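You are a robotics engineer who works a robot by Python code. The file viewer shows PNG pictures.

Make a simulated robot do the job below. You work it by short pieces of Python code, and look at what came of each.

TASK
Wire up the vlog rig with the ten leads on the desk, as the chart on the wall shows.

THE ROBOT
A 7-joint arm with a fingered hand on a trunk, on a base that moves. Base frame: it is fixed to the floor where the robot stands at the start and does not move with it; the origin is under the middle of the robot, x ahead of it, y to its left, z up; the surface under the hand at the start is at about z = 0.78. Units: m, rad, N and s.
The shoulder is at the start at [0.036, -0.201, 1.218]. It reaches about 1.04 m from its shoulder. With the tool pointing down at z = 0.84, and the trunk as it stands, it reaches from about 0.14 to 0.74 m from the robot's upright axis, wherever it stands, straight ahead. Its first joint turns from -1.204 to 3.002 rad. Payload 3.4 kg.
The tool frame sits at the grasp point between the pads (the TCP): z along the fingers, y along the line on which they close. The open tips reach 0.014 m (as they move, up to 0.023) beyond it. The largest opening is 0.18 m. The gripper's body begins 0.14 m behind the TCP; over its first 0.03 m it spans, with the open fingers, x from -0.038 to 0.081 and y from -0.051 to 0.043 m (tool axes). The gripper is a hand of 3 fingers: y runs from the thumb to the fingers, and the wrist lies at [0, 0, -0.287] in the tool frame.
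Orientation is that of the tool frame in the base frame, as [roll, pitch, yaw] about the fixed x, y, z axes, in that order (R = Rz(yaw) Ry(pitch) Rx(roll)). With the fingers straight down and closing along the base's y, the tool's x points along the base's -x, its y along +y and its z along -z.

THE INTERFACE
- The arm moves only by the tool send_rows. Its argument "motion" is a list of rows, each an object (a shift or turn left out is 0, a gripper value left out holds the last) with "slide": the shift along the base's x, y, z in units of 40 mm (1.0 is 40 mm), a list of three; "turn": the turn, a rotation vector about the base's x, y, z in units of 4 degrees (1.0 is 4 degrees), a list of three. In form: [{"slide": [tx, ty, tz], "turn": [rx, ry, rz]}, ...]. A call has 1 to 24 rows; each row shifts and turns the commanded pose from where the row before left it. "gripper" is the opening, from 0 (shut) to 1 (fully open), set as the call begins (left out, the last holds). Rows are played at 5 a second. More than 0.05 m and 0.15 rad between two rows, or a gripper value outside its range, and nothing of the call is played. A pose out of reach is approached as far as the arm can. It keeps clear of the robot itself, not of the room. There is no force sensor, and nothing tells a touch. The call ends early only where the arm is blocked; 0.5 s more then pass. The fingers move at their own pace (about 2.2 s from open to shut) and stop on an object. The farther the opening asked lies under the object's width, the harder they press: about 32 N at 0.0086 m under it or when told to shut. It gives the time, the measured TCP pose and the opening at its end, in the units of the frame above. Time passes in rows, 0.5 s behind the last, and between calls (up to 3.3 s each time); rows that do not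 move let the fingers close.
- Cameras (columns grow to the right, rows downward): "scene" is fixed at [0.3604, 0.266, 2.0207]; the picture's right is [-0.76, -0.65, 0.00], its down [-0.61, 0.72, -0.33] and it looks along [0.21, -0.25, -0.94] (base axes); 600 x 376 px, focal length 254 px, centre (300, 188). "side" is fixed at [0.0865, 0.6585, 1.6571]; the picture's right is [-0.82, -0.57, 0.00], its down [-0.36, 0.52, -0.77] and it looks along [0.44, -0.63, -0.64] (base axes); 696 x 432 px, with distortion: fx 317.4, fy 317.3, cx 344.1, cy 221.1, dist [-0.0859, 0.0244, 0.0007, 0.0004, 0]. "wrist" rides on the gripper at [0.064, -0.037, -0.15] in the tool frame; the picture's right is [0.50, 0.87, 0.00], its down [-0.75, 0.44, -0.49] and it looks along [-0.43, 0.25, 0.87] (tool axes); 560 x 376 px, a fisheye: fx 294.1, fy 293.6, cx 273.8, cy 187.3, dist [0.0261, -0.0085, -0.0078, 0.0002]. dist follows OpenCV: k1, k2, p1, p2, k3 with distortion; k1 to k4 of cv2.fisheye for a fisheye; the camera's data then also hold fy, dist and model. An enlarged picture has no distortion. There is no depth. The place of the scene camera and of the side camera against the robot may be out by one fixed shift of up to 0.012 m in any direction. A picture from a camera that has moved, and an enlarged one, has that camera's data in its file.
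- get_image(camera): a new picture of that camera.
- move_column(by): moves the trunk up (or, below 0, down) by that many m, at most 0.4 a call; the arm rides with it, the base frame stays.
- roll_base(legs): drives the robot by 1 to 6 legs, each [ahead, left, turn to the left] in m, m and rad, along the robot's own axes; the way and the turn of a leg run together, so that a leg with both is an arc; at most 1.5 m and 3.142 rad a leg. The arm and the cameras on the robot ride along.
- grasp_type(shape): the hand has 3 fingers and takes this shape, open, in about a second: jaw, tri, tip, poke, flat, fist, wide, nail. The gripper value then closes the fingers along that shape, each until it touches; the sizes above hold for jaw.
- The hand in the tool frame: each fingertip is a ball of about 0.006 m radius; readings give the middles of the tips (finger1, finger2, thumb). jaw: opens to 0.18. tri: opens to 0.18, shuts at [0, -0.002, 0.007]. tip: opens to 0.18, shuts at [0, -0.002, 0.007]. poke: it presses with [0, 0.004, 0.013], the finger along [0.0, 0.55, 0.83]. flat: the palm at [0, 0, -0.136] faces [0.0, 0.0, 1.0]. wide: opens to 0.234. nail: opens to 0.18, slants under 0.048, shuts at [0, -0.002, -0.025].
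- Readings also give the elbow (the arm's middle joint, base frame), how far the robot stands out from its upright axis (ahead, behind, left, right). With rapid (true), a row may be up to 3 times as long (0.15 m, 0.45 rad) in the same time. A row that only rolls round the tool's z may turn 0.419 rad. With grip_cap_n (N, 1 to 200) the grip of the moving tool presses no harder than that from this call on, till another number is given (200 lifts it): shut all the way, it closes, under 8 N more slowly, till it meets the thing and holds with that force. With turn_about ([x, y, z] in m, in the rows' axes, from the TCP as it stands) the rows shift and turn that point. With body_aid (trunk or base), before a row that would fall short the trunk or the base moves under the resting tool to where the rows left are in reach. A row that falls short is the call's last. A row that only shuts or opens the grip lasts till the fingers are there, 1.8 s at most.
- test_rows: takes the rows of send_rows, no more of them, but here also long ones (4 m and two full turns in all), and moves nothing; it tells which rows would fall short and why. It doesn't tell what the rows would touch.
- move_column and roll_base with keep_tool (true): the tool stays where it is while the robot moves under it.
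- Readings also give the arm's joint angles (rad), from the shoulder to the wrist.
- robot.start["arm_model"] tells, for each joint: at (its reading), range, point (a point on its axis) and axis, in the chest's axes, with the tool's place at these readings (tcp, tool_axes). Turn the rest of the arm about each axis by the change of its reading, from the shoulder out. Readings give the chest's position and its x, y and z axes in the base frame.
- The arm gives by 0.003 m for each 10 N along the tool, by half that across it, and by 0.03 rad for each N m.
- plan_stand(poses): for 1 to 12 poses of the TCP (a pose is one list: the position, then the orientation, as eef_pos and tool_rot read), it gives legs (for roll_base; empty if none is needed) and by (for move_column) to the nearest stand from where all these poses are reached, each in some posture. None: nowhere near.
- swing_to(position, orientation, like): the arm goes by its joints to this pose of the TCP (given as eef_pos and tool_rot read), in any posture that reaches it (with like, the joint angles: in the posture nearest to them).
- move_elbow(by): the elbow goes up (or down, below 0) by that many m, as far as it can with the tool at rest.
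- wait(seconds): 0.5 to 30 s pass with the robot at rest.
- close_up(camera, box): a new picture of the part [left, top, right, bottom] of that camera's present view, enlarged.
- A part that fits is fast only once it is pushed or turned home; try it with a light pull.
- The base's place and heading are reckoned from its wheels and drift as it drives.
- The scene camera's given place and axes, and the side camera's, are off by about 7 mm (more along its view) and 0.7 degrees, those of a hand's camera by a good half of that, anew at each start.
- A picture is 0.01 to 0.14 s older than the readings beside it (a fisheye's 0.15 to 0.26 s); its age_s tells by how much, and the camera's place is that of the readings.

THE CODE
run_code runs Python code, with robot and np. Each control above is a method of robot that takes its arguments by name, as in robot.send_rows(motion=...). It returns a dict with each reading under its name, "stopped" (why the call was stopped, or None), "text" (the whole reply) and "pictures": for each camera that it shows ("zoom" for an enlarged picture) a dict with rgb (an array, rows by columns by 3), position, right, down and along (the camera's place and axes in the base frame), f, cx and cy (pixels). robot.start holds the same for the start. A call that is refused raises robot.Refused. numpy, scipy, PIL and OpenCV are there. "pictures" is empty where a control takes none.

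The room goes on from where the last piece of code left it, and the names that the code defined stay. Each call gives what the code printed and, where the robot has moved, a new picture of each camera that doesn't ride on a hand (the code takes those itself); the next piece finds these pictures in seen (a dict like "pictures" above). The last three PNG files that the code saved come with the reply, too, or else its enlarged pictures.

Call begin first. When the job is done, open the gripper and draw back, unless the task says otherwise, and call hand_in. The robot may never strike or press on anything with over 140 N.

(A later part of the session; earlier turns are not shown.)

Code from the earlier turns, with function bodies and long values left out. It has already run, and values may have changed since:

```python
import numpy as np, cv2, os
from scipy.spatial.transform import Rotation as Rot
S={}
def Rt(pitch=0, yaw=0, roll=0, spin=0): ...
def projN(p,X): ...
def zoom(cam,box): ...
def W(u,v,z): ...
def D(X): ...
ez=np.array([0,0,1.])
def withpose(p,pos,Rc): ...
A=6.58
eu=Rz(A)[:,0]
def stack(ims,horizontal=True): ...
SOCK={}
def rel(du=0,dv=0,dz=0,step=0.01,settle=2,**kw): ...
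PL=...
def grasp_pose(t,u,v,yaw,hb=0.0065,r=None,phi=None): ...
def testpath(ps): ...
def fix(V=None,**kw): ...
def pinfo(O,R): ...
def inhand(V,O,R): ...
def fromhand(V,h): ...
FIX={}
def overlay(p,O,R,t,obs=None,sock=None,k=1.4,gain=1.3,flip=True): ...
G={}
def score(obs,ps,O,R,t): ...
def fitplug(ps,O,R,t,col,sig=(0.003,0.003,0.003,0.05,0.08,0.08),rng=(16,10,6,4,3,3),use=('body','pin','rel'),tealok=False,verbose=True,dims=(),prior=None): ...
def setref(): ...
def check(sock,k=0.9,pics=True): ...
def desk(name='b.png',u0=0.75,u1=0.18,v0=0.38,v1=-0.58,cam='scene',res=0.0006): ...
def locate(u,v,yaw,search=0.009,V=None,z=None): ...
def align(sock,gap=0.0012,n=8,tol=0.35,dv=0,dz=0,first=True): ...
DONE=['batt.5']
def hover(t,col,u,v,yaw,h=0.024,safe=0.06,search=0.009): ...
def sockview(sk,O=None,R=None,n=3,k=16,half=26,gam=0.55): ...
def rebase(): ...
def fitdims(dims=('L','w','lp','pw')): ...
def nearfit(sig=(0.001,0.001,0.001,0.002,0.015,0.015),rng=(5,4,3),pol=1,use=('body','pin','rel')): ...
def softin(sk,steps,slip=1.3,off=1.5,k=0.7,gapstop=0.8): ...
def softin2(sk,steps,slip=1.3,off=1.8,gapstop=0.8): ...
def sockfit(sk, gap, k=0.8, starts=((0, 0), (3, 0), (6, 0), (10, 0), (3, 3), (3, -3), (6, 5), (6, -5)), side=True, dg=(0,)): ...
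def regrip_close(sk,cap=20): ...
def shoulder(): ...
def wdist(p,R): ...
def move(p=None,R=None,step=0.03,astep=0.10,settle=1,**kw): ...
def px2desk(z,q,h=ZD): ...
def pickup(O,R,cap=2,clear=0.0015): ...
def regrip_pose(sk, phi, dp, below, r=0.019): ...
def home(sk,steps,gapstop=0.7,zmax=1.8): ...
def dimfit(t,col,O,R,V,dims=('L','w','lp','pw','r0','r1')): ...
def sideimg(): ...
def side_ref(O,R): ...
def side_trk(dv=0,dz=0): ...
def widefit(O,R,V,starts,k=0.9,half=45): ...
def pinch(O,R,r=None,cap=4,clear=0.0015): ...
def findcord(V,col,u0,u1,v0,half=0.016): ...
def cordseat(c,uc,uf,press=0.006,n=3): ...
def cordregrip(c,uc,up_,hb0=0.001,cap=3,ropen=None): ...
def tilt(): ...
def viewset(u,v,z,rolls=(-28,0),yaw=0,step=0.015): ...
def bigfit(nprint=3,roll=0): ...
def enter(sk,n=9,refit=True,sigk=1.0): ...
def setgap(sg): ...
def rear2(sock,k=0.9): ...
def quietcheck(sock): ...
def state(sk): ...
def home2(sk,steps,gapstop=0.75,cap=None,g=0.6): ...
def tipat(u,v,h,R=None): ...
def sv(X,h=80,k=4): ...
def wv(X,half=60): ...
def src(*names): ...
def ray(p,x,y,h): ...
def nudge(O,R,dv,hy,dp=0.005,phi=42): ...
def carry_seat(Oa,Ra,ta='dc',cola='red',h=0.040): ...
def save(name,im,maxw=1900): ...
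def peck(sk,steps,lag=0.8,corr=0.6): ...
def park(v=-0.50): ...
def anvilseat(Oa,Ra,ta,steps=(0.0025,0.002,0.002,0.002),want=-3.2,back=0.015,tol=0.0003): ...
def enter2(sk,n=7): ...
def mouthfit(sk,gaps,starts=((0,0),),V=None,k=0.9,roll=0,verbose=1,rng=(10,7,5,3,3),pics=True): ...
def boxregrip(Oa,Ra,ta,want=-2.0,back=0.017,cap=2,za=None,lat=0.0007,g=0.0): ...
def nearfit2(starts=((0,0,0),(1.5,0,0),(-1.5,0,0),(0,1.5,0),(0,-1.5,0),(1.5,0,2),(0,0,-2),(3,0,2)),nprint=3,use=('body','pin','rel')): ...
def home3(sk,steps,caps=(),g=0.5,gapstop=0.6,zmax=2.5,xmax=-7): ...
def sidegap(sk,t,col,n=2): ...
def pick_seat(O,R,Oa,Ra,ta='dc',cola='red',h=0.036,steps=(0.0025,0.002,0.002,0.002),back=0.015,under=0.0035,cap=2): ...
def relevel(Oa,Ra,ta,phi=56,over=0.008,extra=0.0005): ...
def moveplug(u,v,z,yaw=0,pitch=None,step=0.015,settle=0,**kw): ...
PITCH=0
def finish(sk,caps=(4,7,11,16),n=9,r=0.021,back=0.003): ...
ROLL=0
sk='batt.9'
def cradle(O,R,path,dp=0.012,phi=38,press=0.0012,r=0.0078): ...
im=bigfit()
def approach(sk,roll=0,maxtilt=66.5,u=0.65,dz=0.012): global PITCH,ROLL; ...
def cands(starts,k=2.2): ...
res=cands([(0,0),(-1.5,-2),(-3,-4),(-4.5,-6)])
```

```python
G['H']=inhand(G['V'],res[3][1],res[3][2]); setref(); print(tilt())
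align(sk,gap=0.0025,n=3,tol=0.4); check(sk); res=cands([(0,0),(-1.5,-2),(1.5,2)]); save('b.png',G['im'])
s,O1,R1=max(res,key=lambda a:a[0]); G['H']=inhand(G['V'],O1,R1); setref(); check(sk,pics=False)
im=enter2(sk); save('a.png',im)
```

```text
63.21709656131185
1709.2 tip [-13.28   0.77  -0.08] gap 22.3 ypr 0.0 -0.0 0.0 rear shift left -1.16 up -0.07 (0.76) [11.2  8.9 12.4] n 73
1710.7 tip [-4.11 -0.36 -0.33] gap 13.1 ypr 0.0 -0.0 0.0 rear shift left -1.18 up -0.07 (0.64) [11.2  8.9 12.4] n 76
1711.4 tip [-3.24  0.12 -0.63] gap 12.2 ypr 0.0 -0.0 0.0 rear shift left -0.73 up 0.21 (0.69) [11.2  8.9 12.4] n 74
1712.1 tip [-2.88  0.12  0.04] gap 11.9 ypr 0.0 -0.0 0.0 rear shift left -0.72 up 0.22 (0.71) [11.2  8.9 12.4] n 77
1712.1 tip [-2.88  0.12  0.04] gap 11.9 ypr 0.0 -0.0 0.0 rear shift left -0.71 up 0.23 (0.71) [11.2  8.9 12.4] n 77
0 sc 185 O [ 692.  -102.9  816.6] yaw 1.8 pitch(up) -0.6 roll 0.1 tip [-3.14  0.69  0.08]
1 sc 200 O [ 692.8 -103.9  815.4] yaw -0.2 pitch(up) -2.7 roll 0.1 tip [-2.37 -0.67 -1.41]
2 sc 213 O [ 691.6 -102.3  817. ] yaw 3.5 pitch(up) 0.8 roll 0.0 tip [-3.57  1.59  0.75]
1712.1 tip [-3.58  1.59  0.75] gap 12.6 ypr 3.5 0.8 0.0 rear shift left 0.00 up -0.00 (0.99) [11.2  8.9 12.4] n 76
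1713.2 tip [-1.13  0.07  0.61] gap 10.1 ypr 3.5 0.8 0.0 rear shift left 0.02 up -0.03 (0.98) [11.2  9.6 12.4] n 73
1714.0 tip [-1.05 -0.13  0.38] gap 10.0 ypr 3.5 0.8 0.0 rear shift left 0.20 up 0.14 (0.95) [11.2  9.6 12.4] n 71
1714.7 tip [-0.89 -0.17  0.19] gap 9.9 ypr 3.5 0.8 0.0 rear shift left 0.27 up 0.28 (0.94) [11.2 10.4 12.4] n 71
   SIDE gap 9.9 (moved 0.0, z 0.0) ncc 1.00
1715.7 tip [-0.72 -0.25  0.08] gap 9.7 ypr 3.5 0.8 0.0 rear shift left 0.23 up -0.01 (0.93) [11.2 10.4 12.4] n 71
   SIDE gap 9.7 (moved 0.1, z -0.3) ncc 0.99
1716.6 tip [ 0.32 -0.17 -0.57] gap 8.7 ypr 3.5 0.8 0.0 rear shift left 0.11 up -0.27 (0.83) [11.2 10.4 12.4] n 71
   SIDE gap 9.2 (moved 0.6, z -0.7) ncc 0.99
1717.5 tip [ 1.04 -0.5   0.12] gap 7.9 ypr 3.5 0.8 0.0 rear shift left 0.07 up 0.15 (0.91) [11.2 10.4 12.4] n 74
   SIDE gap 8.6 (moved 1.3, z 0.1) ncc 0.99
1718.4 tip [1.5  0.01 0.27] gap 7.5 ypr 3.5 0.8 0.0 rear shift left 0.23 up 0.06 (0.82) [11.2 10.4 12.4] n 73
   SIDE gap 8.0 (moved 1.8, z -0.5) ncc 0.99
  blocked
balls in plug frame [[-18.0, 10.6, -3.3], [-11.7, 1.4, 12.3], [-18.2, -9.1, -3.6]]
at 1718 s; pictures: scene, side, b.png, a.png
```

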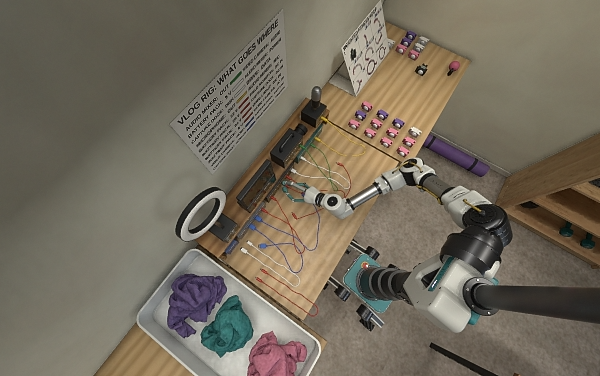

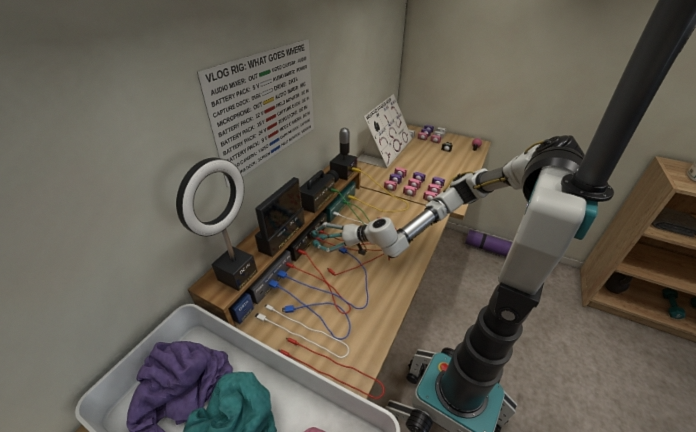

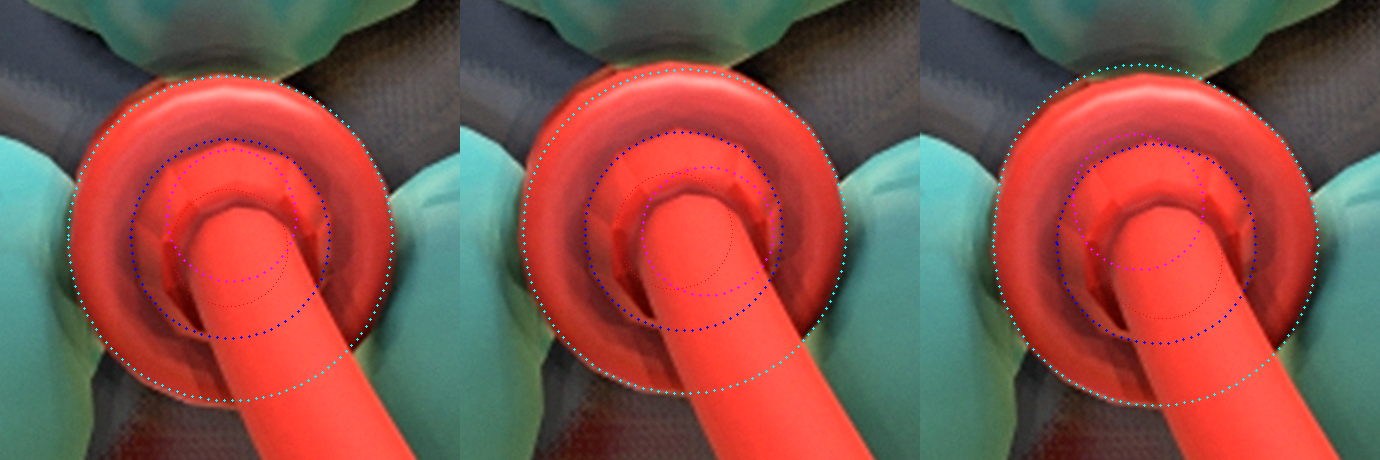

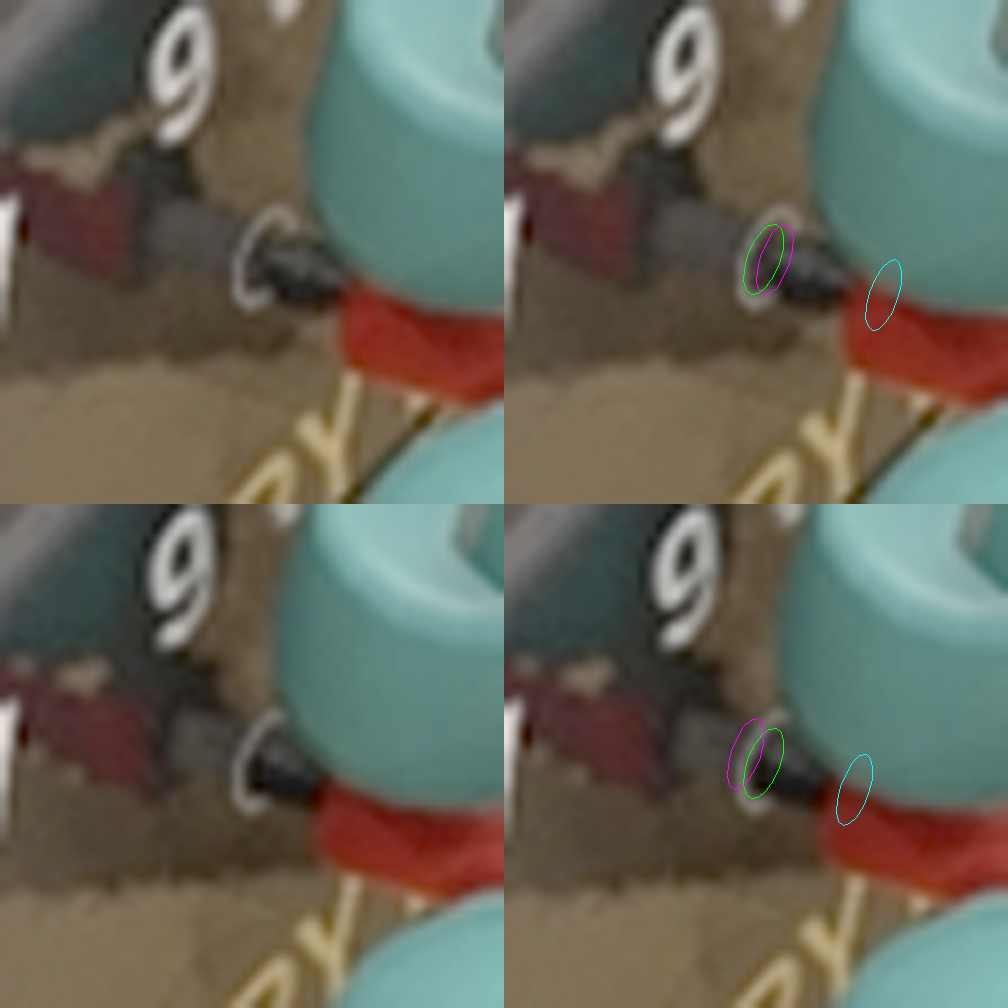

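```python
peck(sk,[0.001]*3); im=mouthfit(sk,(6,7,8),starts=((0,0),(0,3)),verbose=3); save('a.png',stack([im,sockview(sk,G['O'],G['R'],half=28,k=9)]))
```

```text
SIDE gap 7.9 (moved 1.9, z -0.7) ncc 0.99
1719.3 tip [ 2.45 -0.07 -0.08] gap 6.5 ypr 3.5 0.8 0.0 rear shift left 0.16 up -0.03 (0.83) [11.2 10.4 12.4] n 73
   SIDE gap 7.8 (moved 2.1, z -0.9) ncc 0.98
  blocked
1719.3 MOUTH sc 135 gap 7.5 4] yaw 4.0 pitch(up) 1.2 roll -0.0 rear [-2.23 -0.54] pads x -17.1 z -3.4 -3.7 top x -10.6
1719.3 MOUTH sc 134 gap 7.5 4] yaw 4.1 pitch(up) 1.1 roll -0.0 rear [-2.24 -0.53] pads x -17.1 z -3.4 -3.7 top x -10.6
1719.3 MOUTH sc 132 gap 7.6 4] yaw 4.9 pitch(up) 1.2 roll -0.1 rear [-2.25 -0.54] pads x -17.1 z -3.4 -3.7 top x -10.6
at 1719 s; pictures: scene, side, a.png
```

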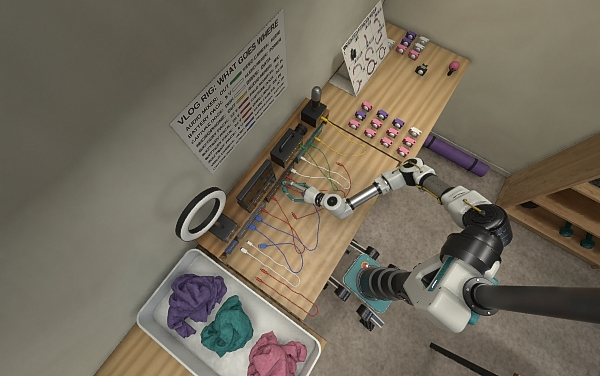

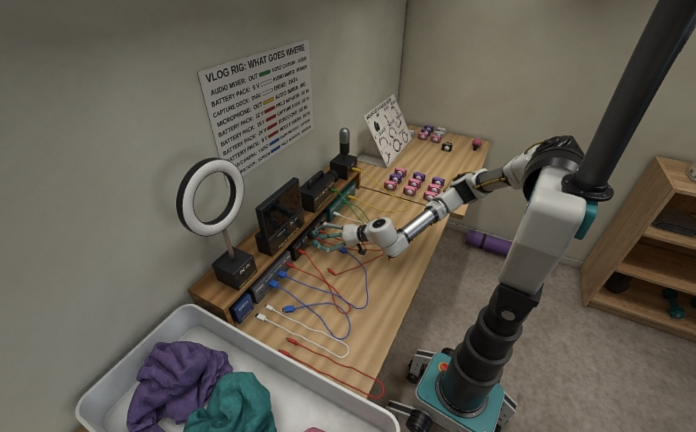

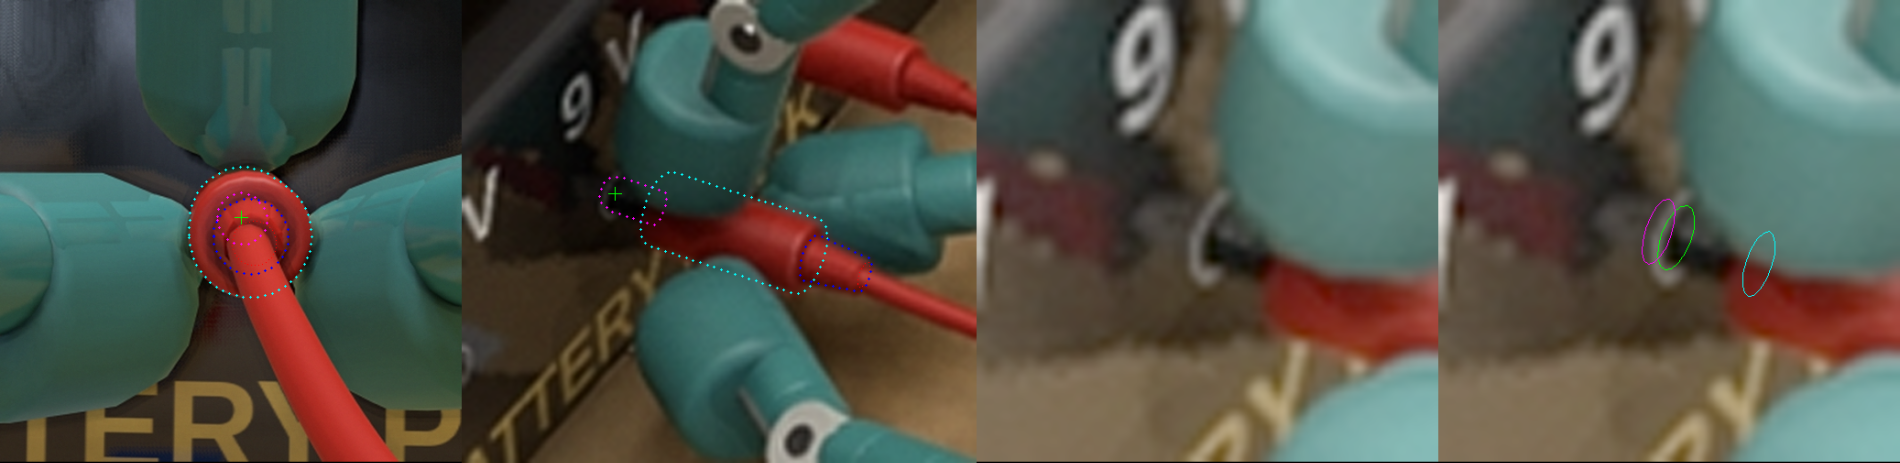

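```python
def straighten(sk,n=2):
    for i in range(n):
        e=G['re']/1000
        if np.abs(e[1:]).max()<0.0007: break
        rel(dz=-0.8*e[2],dv=-0.8*e[1],step=0.001); im=mouthfit(sk,(G['gap'],),starts=((0,0),(0,2),(0,-2),(2,0),(-2,0)))
straighten(sk); finish(sk)
```

```text
1720.2 MOUTH sc 146 gap 7.2 6] yaw 0.7 pitch(up) -0.1 roll 0.0 rear [-0.32  0.3 ] pads x -16.5 z -3.6 -3.9 top x -10.4
1724.1 MOUTH sc 100 gap 6.9  yaw -2.3 pitch(up) -2.0 roll -0.0 rear [1.05 0.91] pads x -16.8 z -2.4 -2.2 top x -12.9
1725.2 MOUTH sc 117 gap 7.3  yaw -0.9 pitch(up) -0.5 roll -0.0 rear [0.38 0.22] pads x -16.1 z -2.3 -2.0 top x -12.0
1726.3 MOUTH sc 117 gap 6.4 4] yaw -1.6 pitch(up) 0.9 roll 0.0 rear [ 0.73 -0.43] pads x -15.7 z -1.9 -1.5 top x -11.3
1728.0 MOUTH sc 85 gap 5.4 4] yaw -1.3 pitch(up) 0.6 roll 0.0 rear [ 0.59 -0.28] pads x -14.9 z -1.8 -1.5 top x -11.0
1729.7 MOUTH sc 86 gap 3.8  yaw -1.4 pitch(up) -0.1 roll -0.0 rear [0.63 0.04] pads x -15.5 z -1.8 -1.5 top x -12.6
1731.4 MOUTH sc 109 gap 2.0  yaw -0.9 pitch(up) -0.1 roll -0.0 rear [0.4  0.03] pads x -14.8 z -2.1 -1.8 top x -10.6
1733.1 MOUTH sc 84 gap -0.3  yaw -0.4 pitch(up) -0.9 roll -0.0 rear [0.18 0.42] pads x -16.0 z -1.4 -1.8 top x -11.2
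1734.6 MOUTH sc 97 gap -0.1  yaw -0.1 pitch(up) -0.7 roll -0.0 rear [0.03 0.33] pads x -15.6 z -1.4 -1.8 top x -10.8
VERIFY sc 209 O [ 703.3 -103.4  816.7] yaw 0.6 pitch(up) 0.3 roll -0.0 gap 0.9 [(203, np.float64(0.1)), (199, np.float64(0.9))]
at 1741 s; pictures: scene, side, a.png
```

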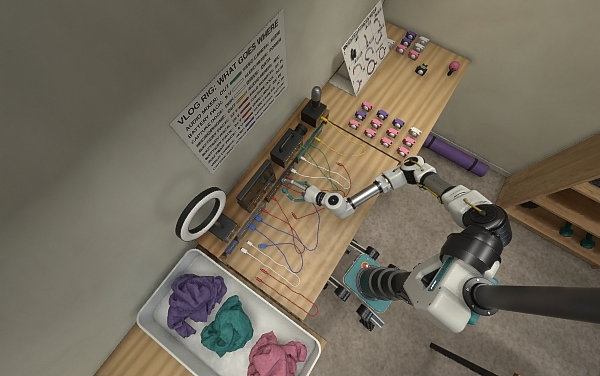

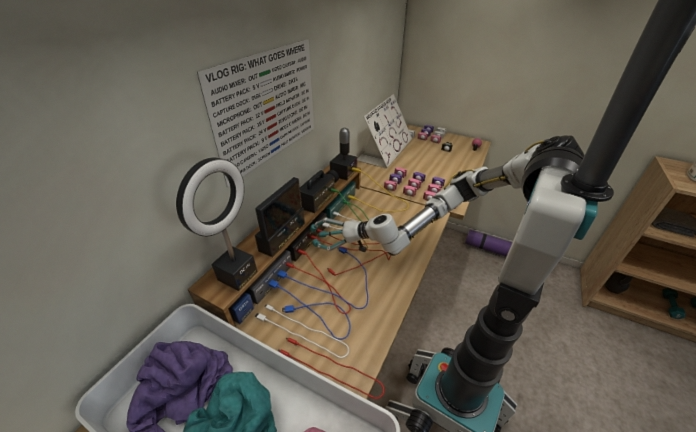

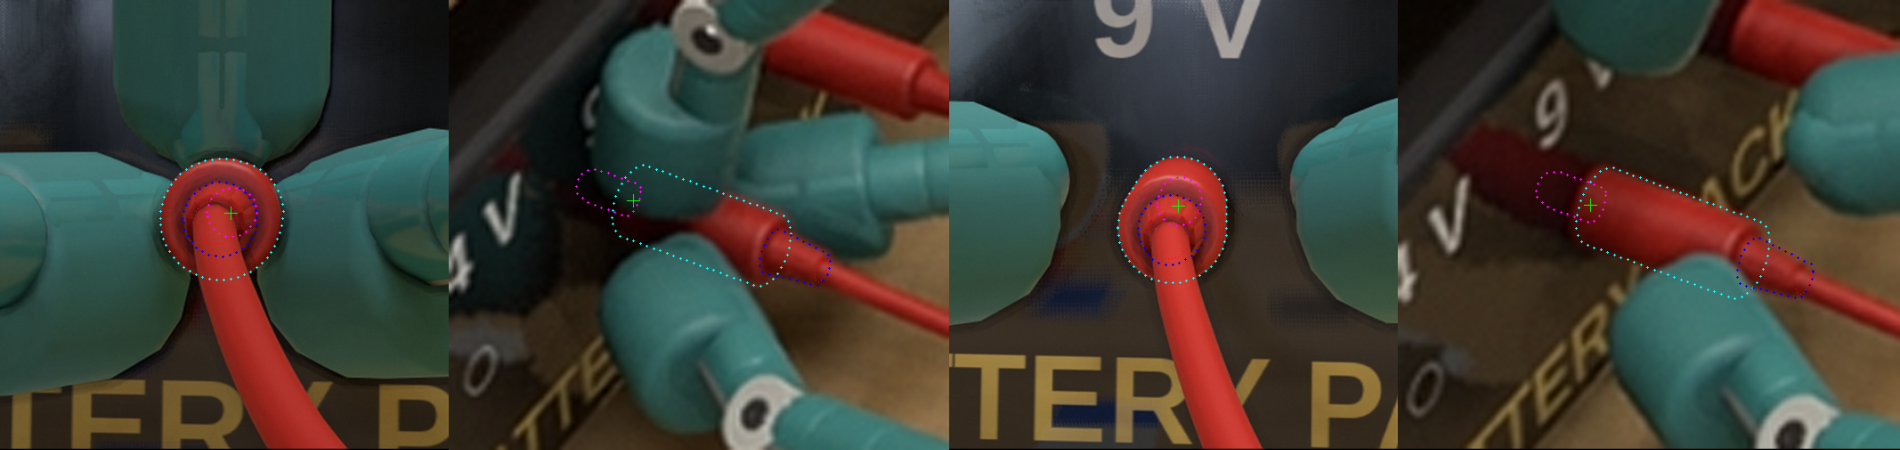

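```python
DONE.append(sk); ROLL=0; PITCH=0; park(); save('a.png',stack([sidegap(sk,'dc','red'),sidegap('batt.12','dc','red')])); desk('b.png',v1=-0.45,res=0.0005); print(len(DONE))
```

```text
batt.9 [(201, -0.07), (196, -0.09), (192, -0.11), (184, -0.02)]
batt.12 [(193, 0.03), (189, 0.04), (187, -0.0), (184, -0.07)]
12
at 1749 s; pictures: scene, side, a.png, b.png
```

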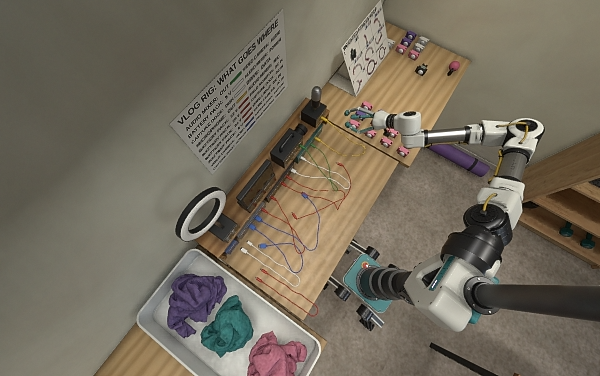

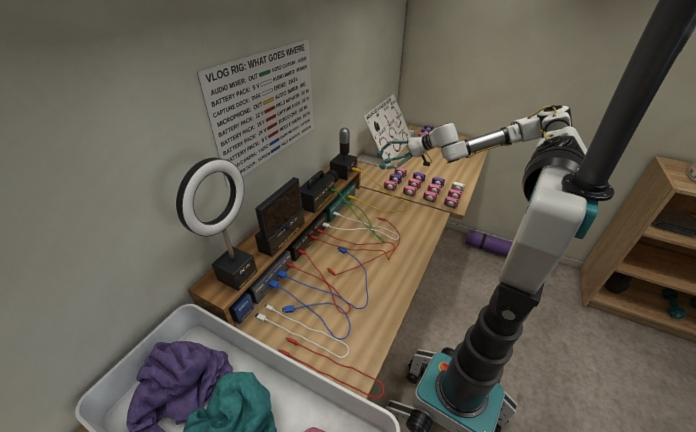

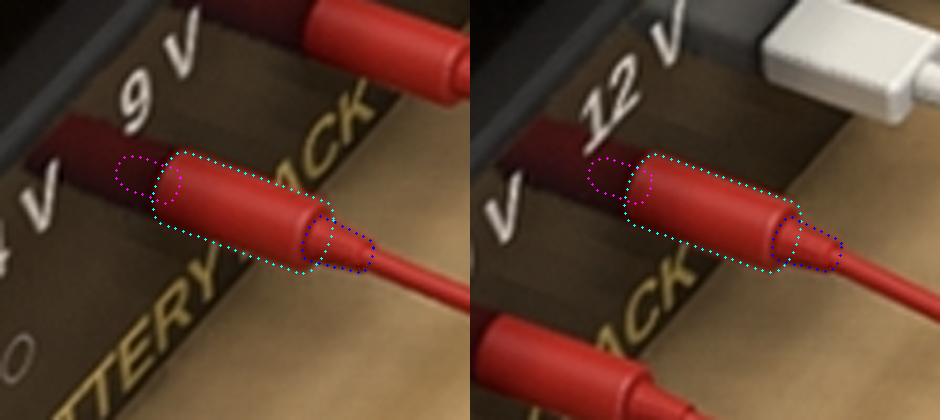

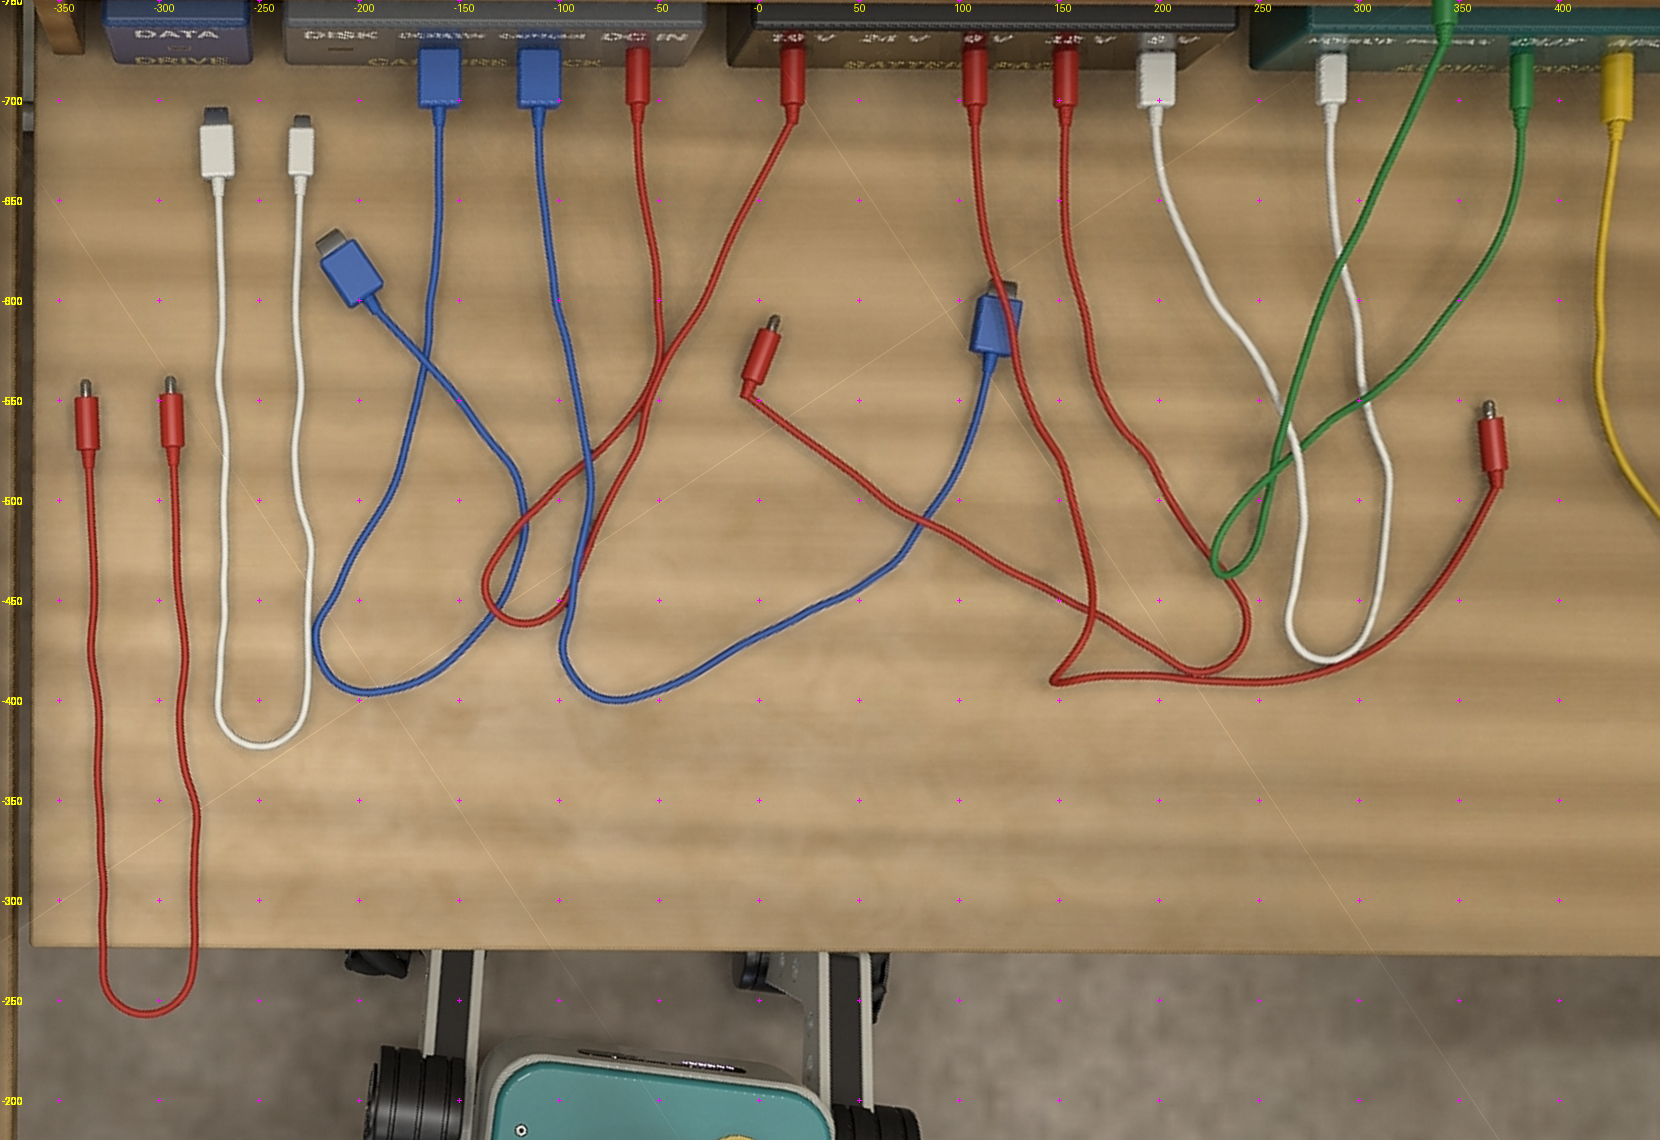

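```python
a=zoom('scene',[170,235,340,375]); b=zoom('side',[160,290,420,432])
save('a.png',stack([a['rgb'],b['rgb']])); print(a['rgb'].shape,b['rgb'].shape)
for v,yaw in ((0.29,0),(0.333,0),(0.333,15)):
    p,Rg=grasp_pose('dc',0.542,v,yaw,phi=55); print(v,testpath([(p+ez*0.1,Rg),(p,Rg)])[:330])
print(S['trunk travel left (down, up)'],S['stands out'],S['robot x, y, heading'])
```

```text
(376, 600, 3) (434, 696, 3)
0.29 every row is in reach
fingertips at the last pose, as now bent (base frame): [[0.48, 0.367, 0.785], [0.501, 0.351, 0.811], [0.484, 0.33, 0.785]]
0.333 would fall short: row 4, 5 (row 4: joint 2 at its end (1 is at the shoulder); short by 0.028 m and 0.0 rad; no clear posture reaches the last pose from here; it does with the base 0.071 m ahead and 0.071 to the left; it does with the tool turned by [0.052, 0.227, 0.105] rad about the base axes; with body_aid the robot looks for 
0.333 every row is in reach
fingertips at the last pose, as now bent (base frame): [[0.472, 0.403, 0.785], [0.496, 0.393, 0.811], [0.485, 0.369, 0.785]]
[-0.383, 0.159] [0.659, 0.257, 0.239, 0.663] [0.007, -0.0, -0.001]
at 1749 s; pictures: scene, side, a.png
```

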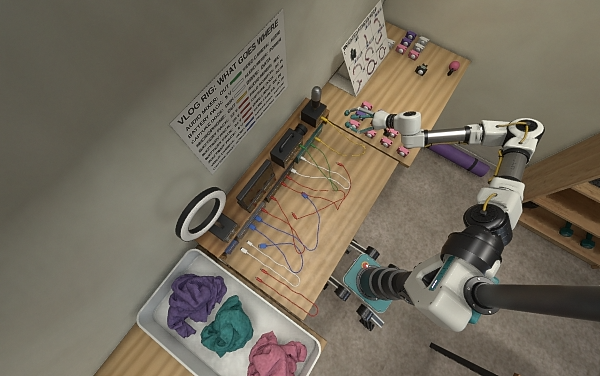

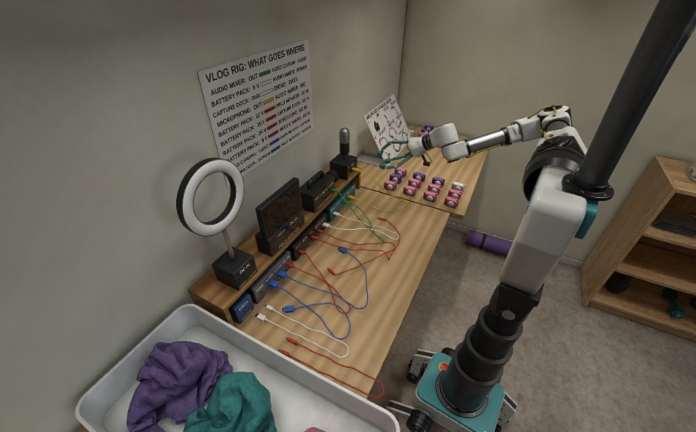

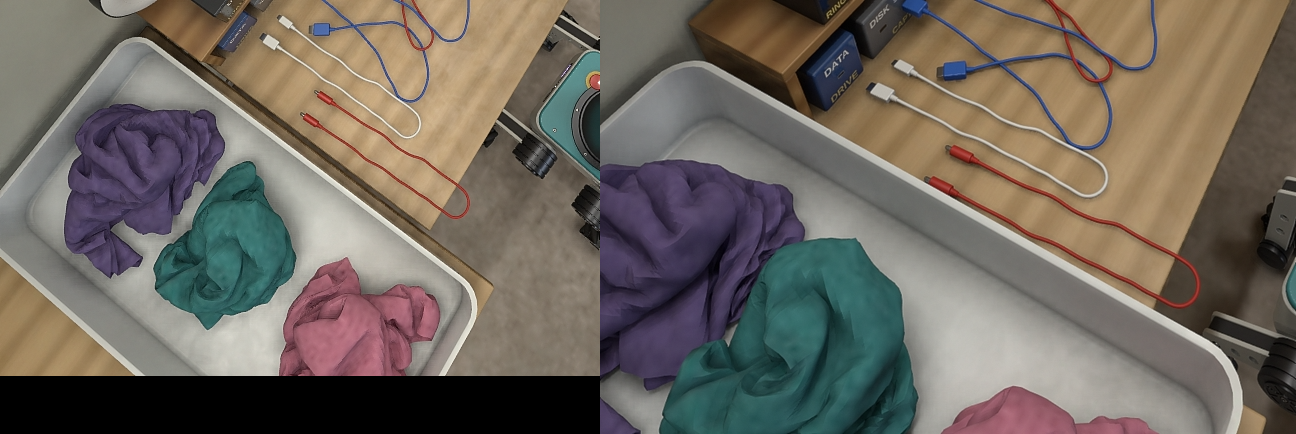

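```python
b=withpose(b,*FIX['side'])
def plane(p,q1,q2):
    d=[np.array(p['right'])*(x-p['cx'])/p['f']+np.array(p['down'])*(y-p['cy'])/p['f']+np.array(p['along']) for x,y in (q1,q2)]; n=np.cross(*d); n/=np.linalg.norm(n); return n,n@np.array(p['position'])
n1,c1=plane(a,(170,55),(450,265)); n2,c2=plane(b,(740-600,78),(1200-600,335))
for u in (0.3,0.5,0.7):
    X=np.linalg.solve(np.array([n1,n2,eu]),[c1,c2,u+eu@W(0,0,0)]); print(D(X).round(3))
```

```text
[0.3   0.373 0.897]
[0.5   0.373 0.897]
[0.7   0.373 0.898]
at 1749 s; pictures: none, as the robot has not moved
```

```python
sk='mon.DC'; PHI=55
move(W(0.58,-0.1,0.99),Rt(55,A,0,30),settle=0); move(W(0.56,-0.01,0.86),Rt(55,A-15,0,30)); fix(maxt=4)
O,R,im=hover('dc','red',0.573,-0.011,-19,h=0.03,safe=0.05,search=0.006)
a=cradle(O,R,[(-0.010,-0.020,6),(-0.020,-0.040,14)])
c=D(O-R[:,0]*0.012); O,R,im2=hover('dc','red',c[0]-0.02+0.012,c[1]-0.04,-3,h=0.03,safe=0.04,search=0.008); R3F=(O.copy(),R.copy())
save('a.png',stack([im,a,im2]))
```

```text
coarse [571.7 -10.4 -20.6] -0.87
 fit 0body:97/100 0rel:44/44 sd [0.52 0.18 0.18 0.01 0.18 0.12]
O [572.7 -10.8 786.9] yaw -20.9 pitch(up) 0.4 roll 0.0
 servo [ 0.56 -0.67 -0.1 ] [-0.11 -0.06 -0.2 ] 82
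1762.3 sides [9.  7.6] top 7.8 z [7.5 6.9 7.3] 0.004
1766.3 sides [8.1 9.2] top 7.8 z [7.2 6.9 7.7] 0.0034
 coarse [522.4 -42.2  45.4] -0.35
 fit 0body:9/22 0pin:15/15 sd [0.85 0.13 0.38 0.01 0.56 0.87]
O [529.  -40.5 787.2] yaw 46.5 pitch(up) -0.3 roll 0.0
at 1770 s; pictures: scene, side, a.png
```

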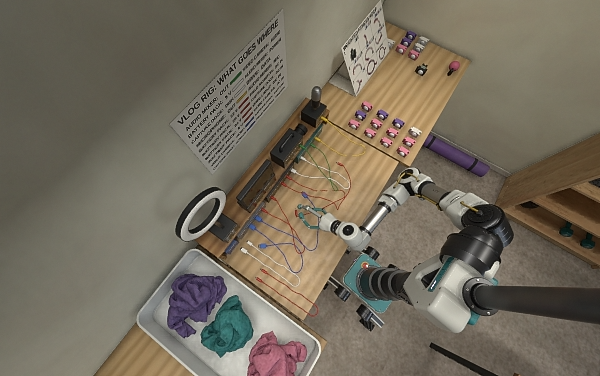

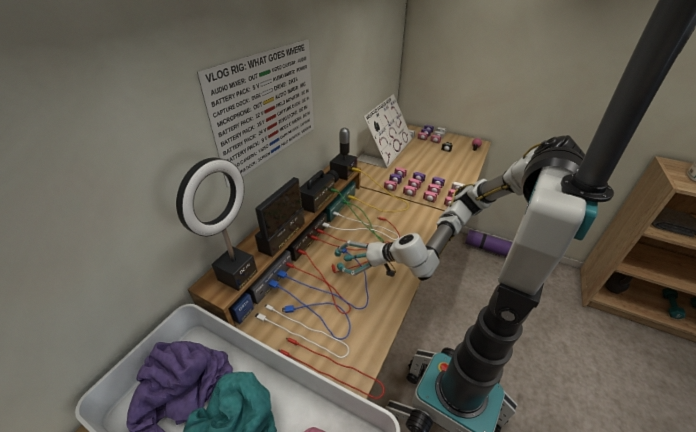

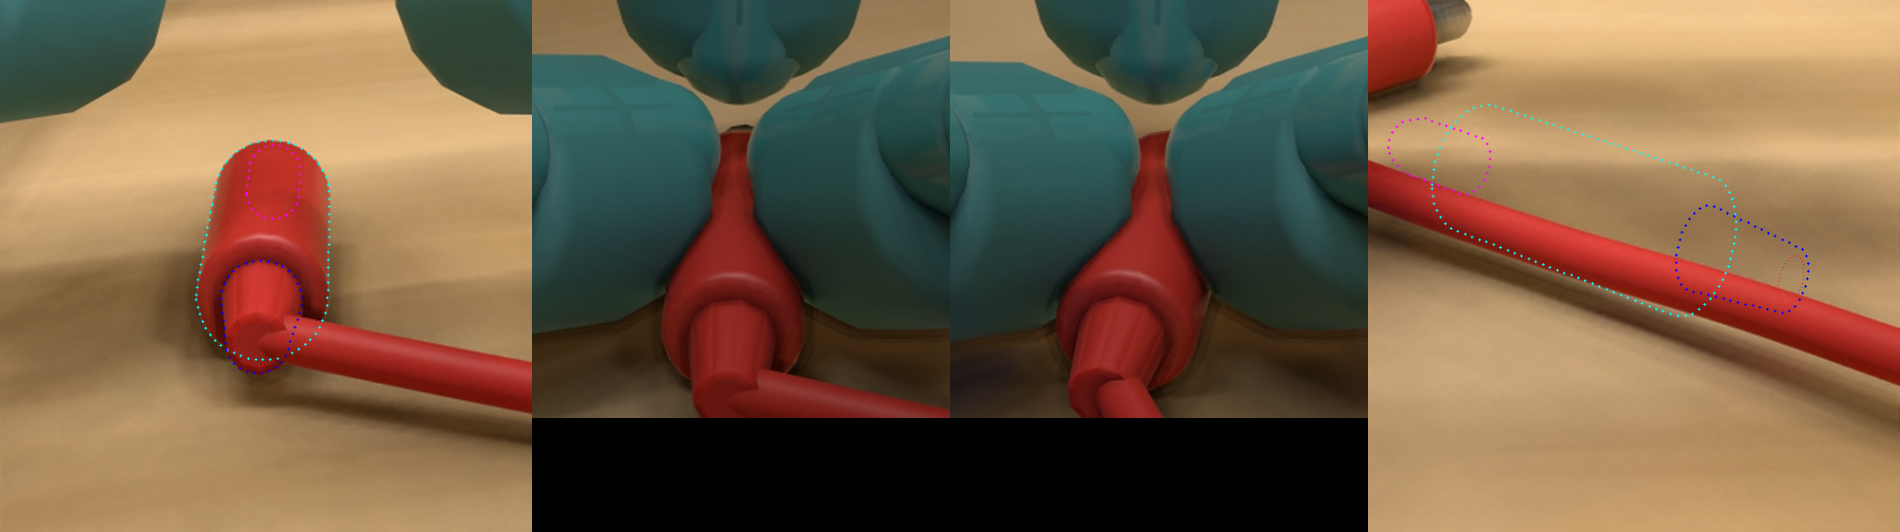

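```python
O,R,im=locate(0.570,-0.028,-25,search=0.012); R3F=(O.copy(),R.copy())
sk='batt.24'
rel(dz=0.05,step=0.02,settle=0); move(W(0.62,0.20,0.87),Rt(55,A,0,30)); fix(maxt=4)
print(testpath([grasp_pose('dc',0.678,0.229,-8,hb=0.011,phi=55)])[:200])
Oa,Ra,ia=hover('usbc','white',0.672,0.229,-2,h=0.035,safe=0.05,search=0.005)
save('a.png',stack([im,ia]))
```

```text
coarse [568.9 -33.9 -49.6] -0.87
 fit 0body:88/115 0pin:22/34 sd [0.66 0.06 0.21 0.01 0.28 0.64]
O [569.2 -33.8 787. ] yaw -48.9 pitch(up) -0.5 roll 0.0
every row is in reach
fingertips at the last pose, as now bent (base frame): [[0.624, 0.321, 0.789], [0.641, 0.305, 0.811], [0.624, 0.289, 0.789]]
 coarse [670.8 222.3  -1.4] -0.92
 fit 0body:155/155 0rel:21/32 sd [0.44 0.04 0.17 0.41 0.2  0.14]
O [672.  222.2 784.6] yaw -1.5 pitch(up) -0.2 roll -0.0
at 1777 s; pictures: scene, side, a.png
```

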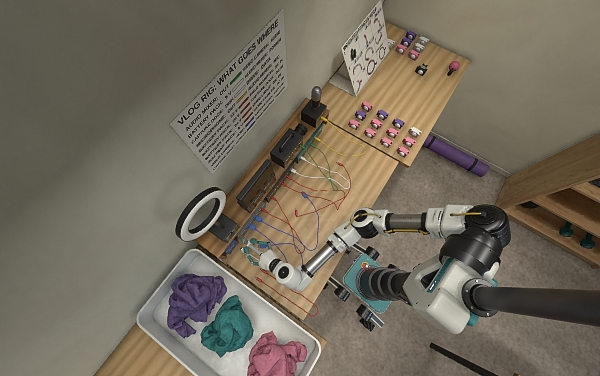

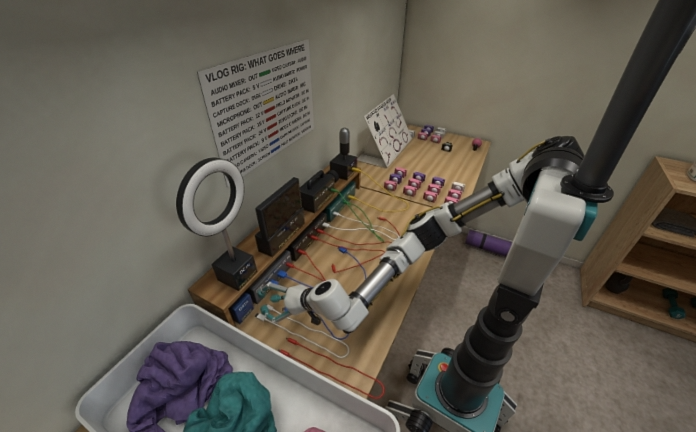

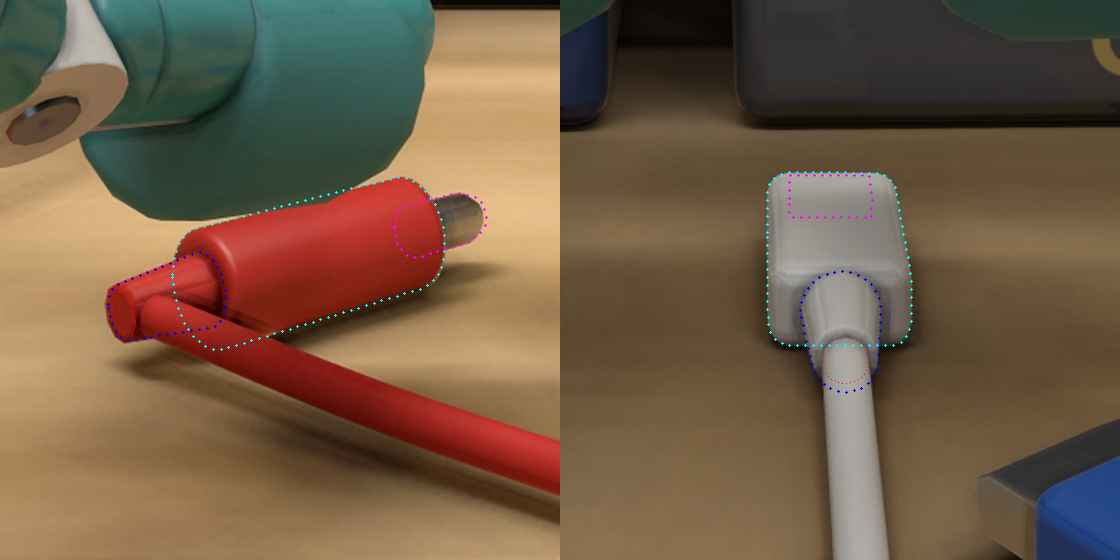

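```python
Oa_c,Ra_c=Oa.copy(),Ra.copy()
r=hover('dc','red',0.543,0.290,0); 
O,R=r[0],r[1]; print(pinfo(O,R)); 
if len(r)>2: save('a.png',r[2])
desk('b.png',v1=-0.45,res=0.0005)
```

```text
coarse [538.1 286.7   2.6] -0.89
 fit 0body:113/115 0rel:35/40 sd [0.47 0.05 0.14 0.01 0.17 0.12]
O [539.  286.6 787. ] yaw 2.4 pitch(up) 0.3 roll 0.0
O [539.  286.6 787. ] yaw 2.4 pitch(up) 0.3 roll 0.0
at 1781 s; pictures: scene, side, a.png, b.png
```

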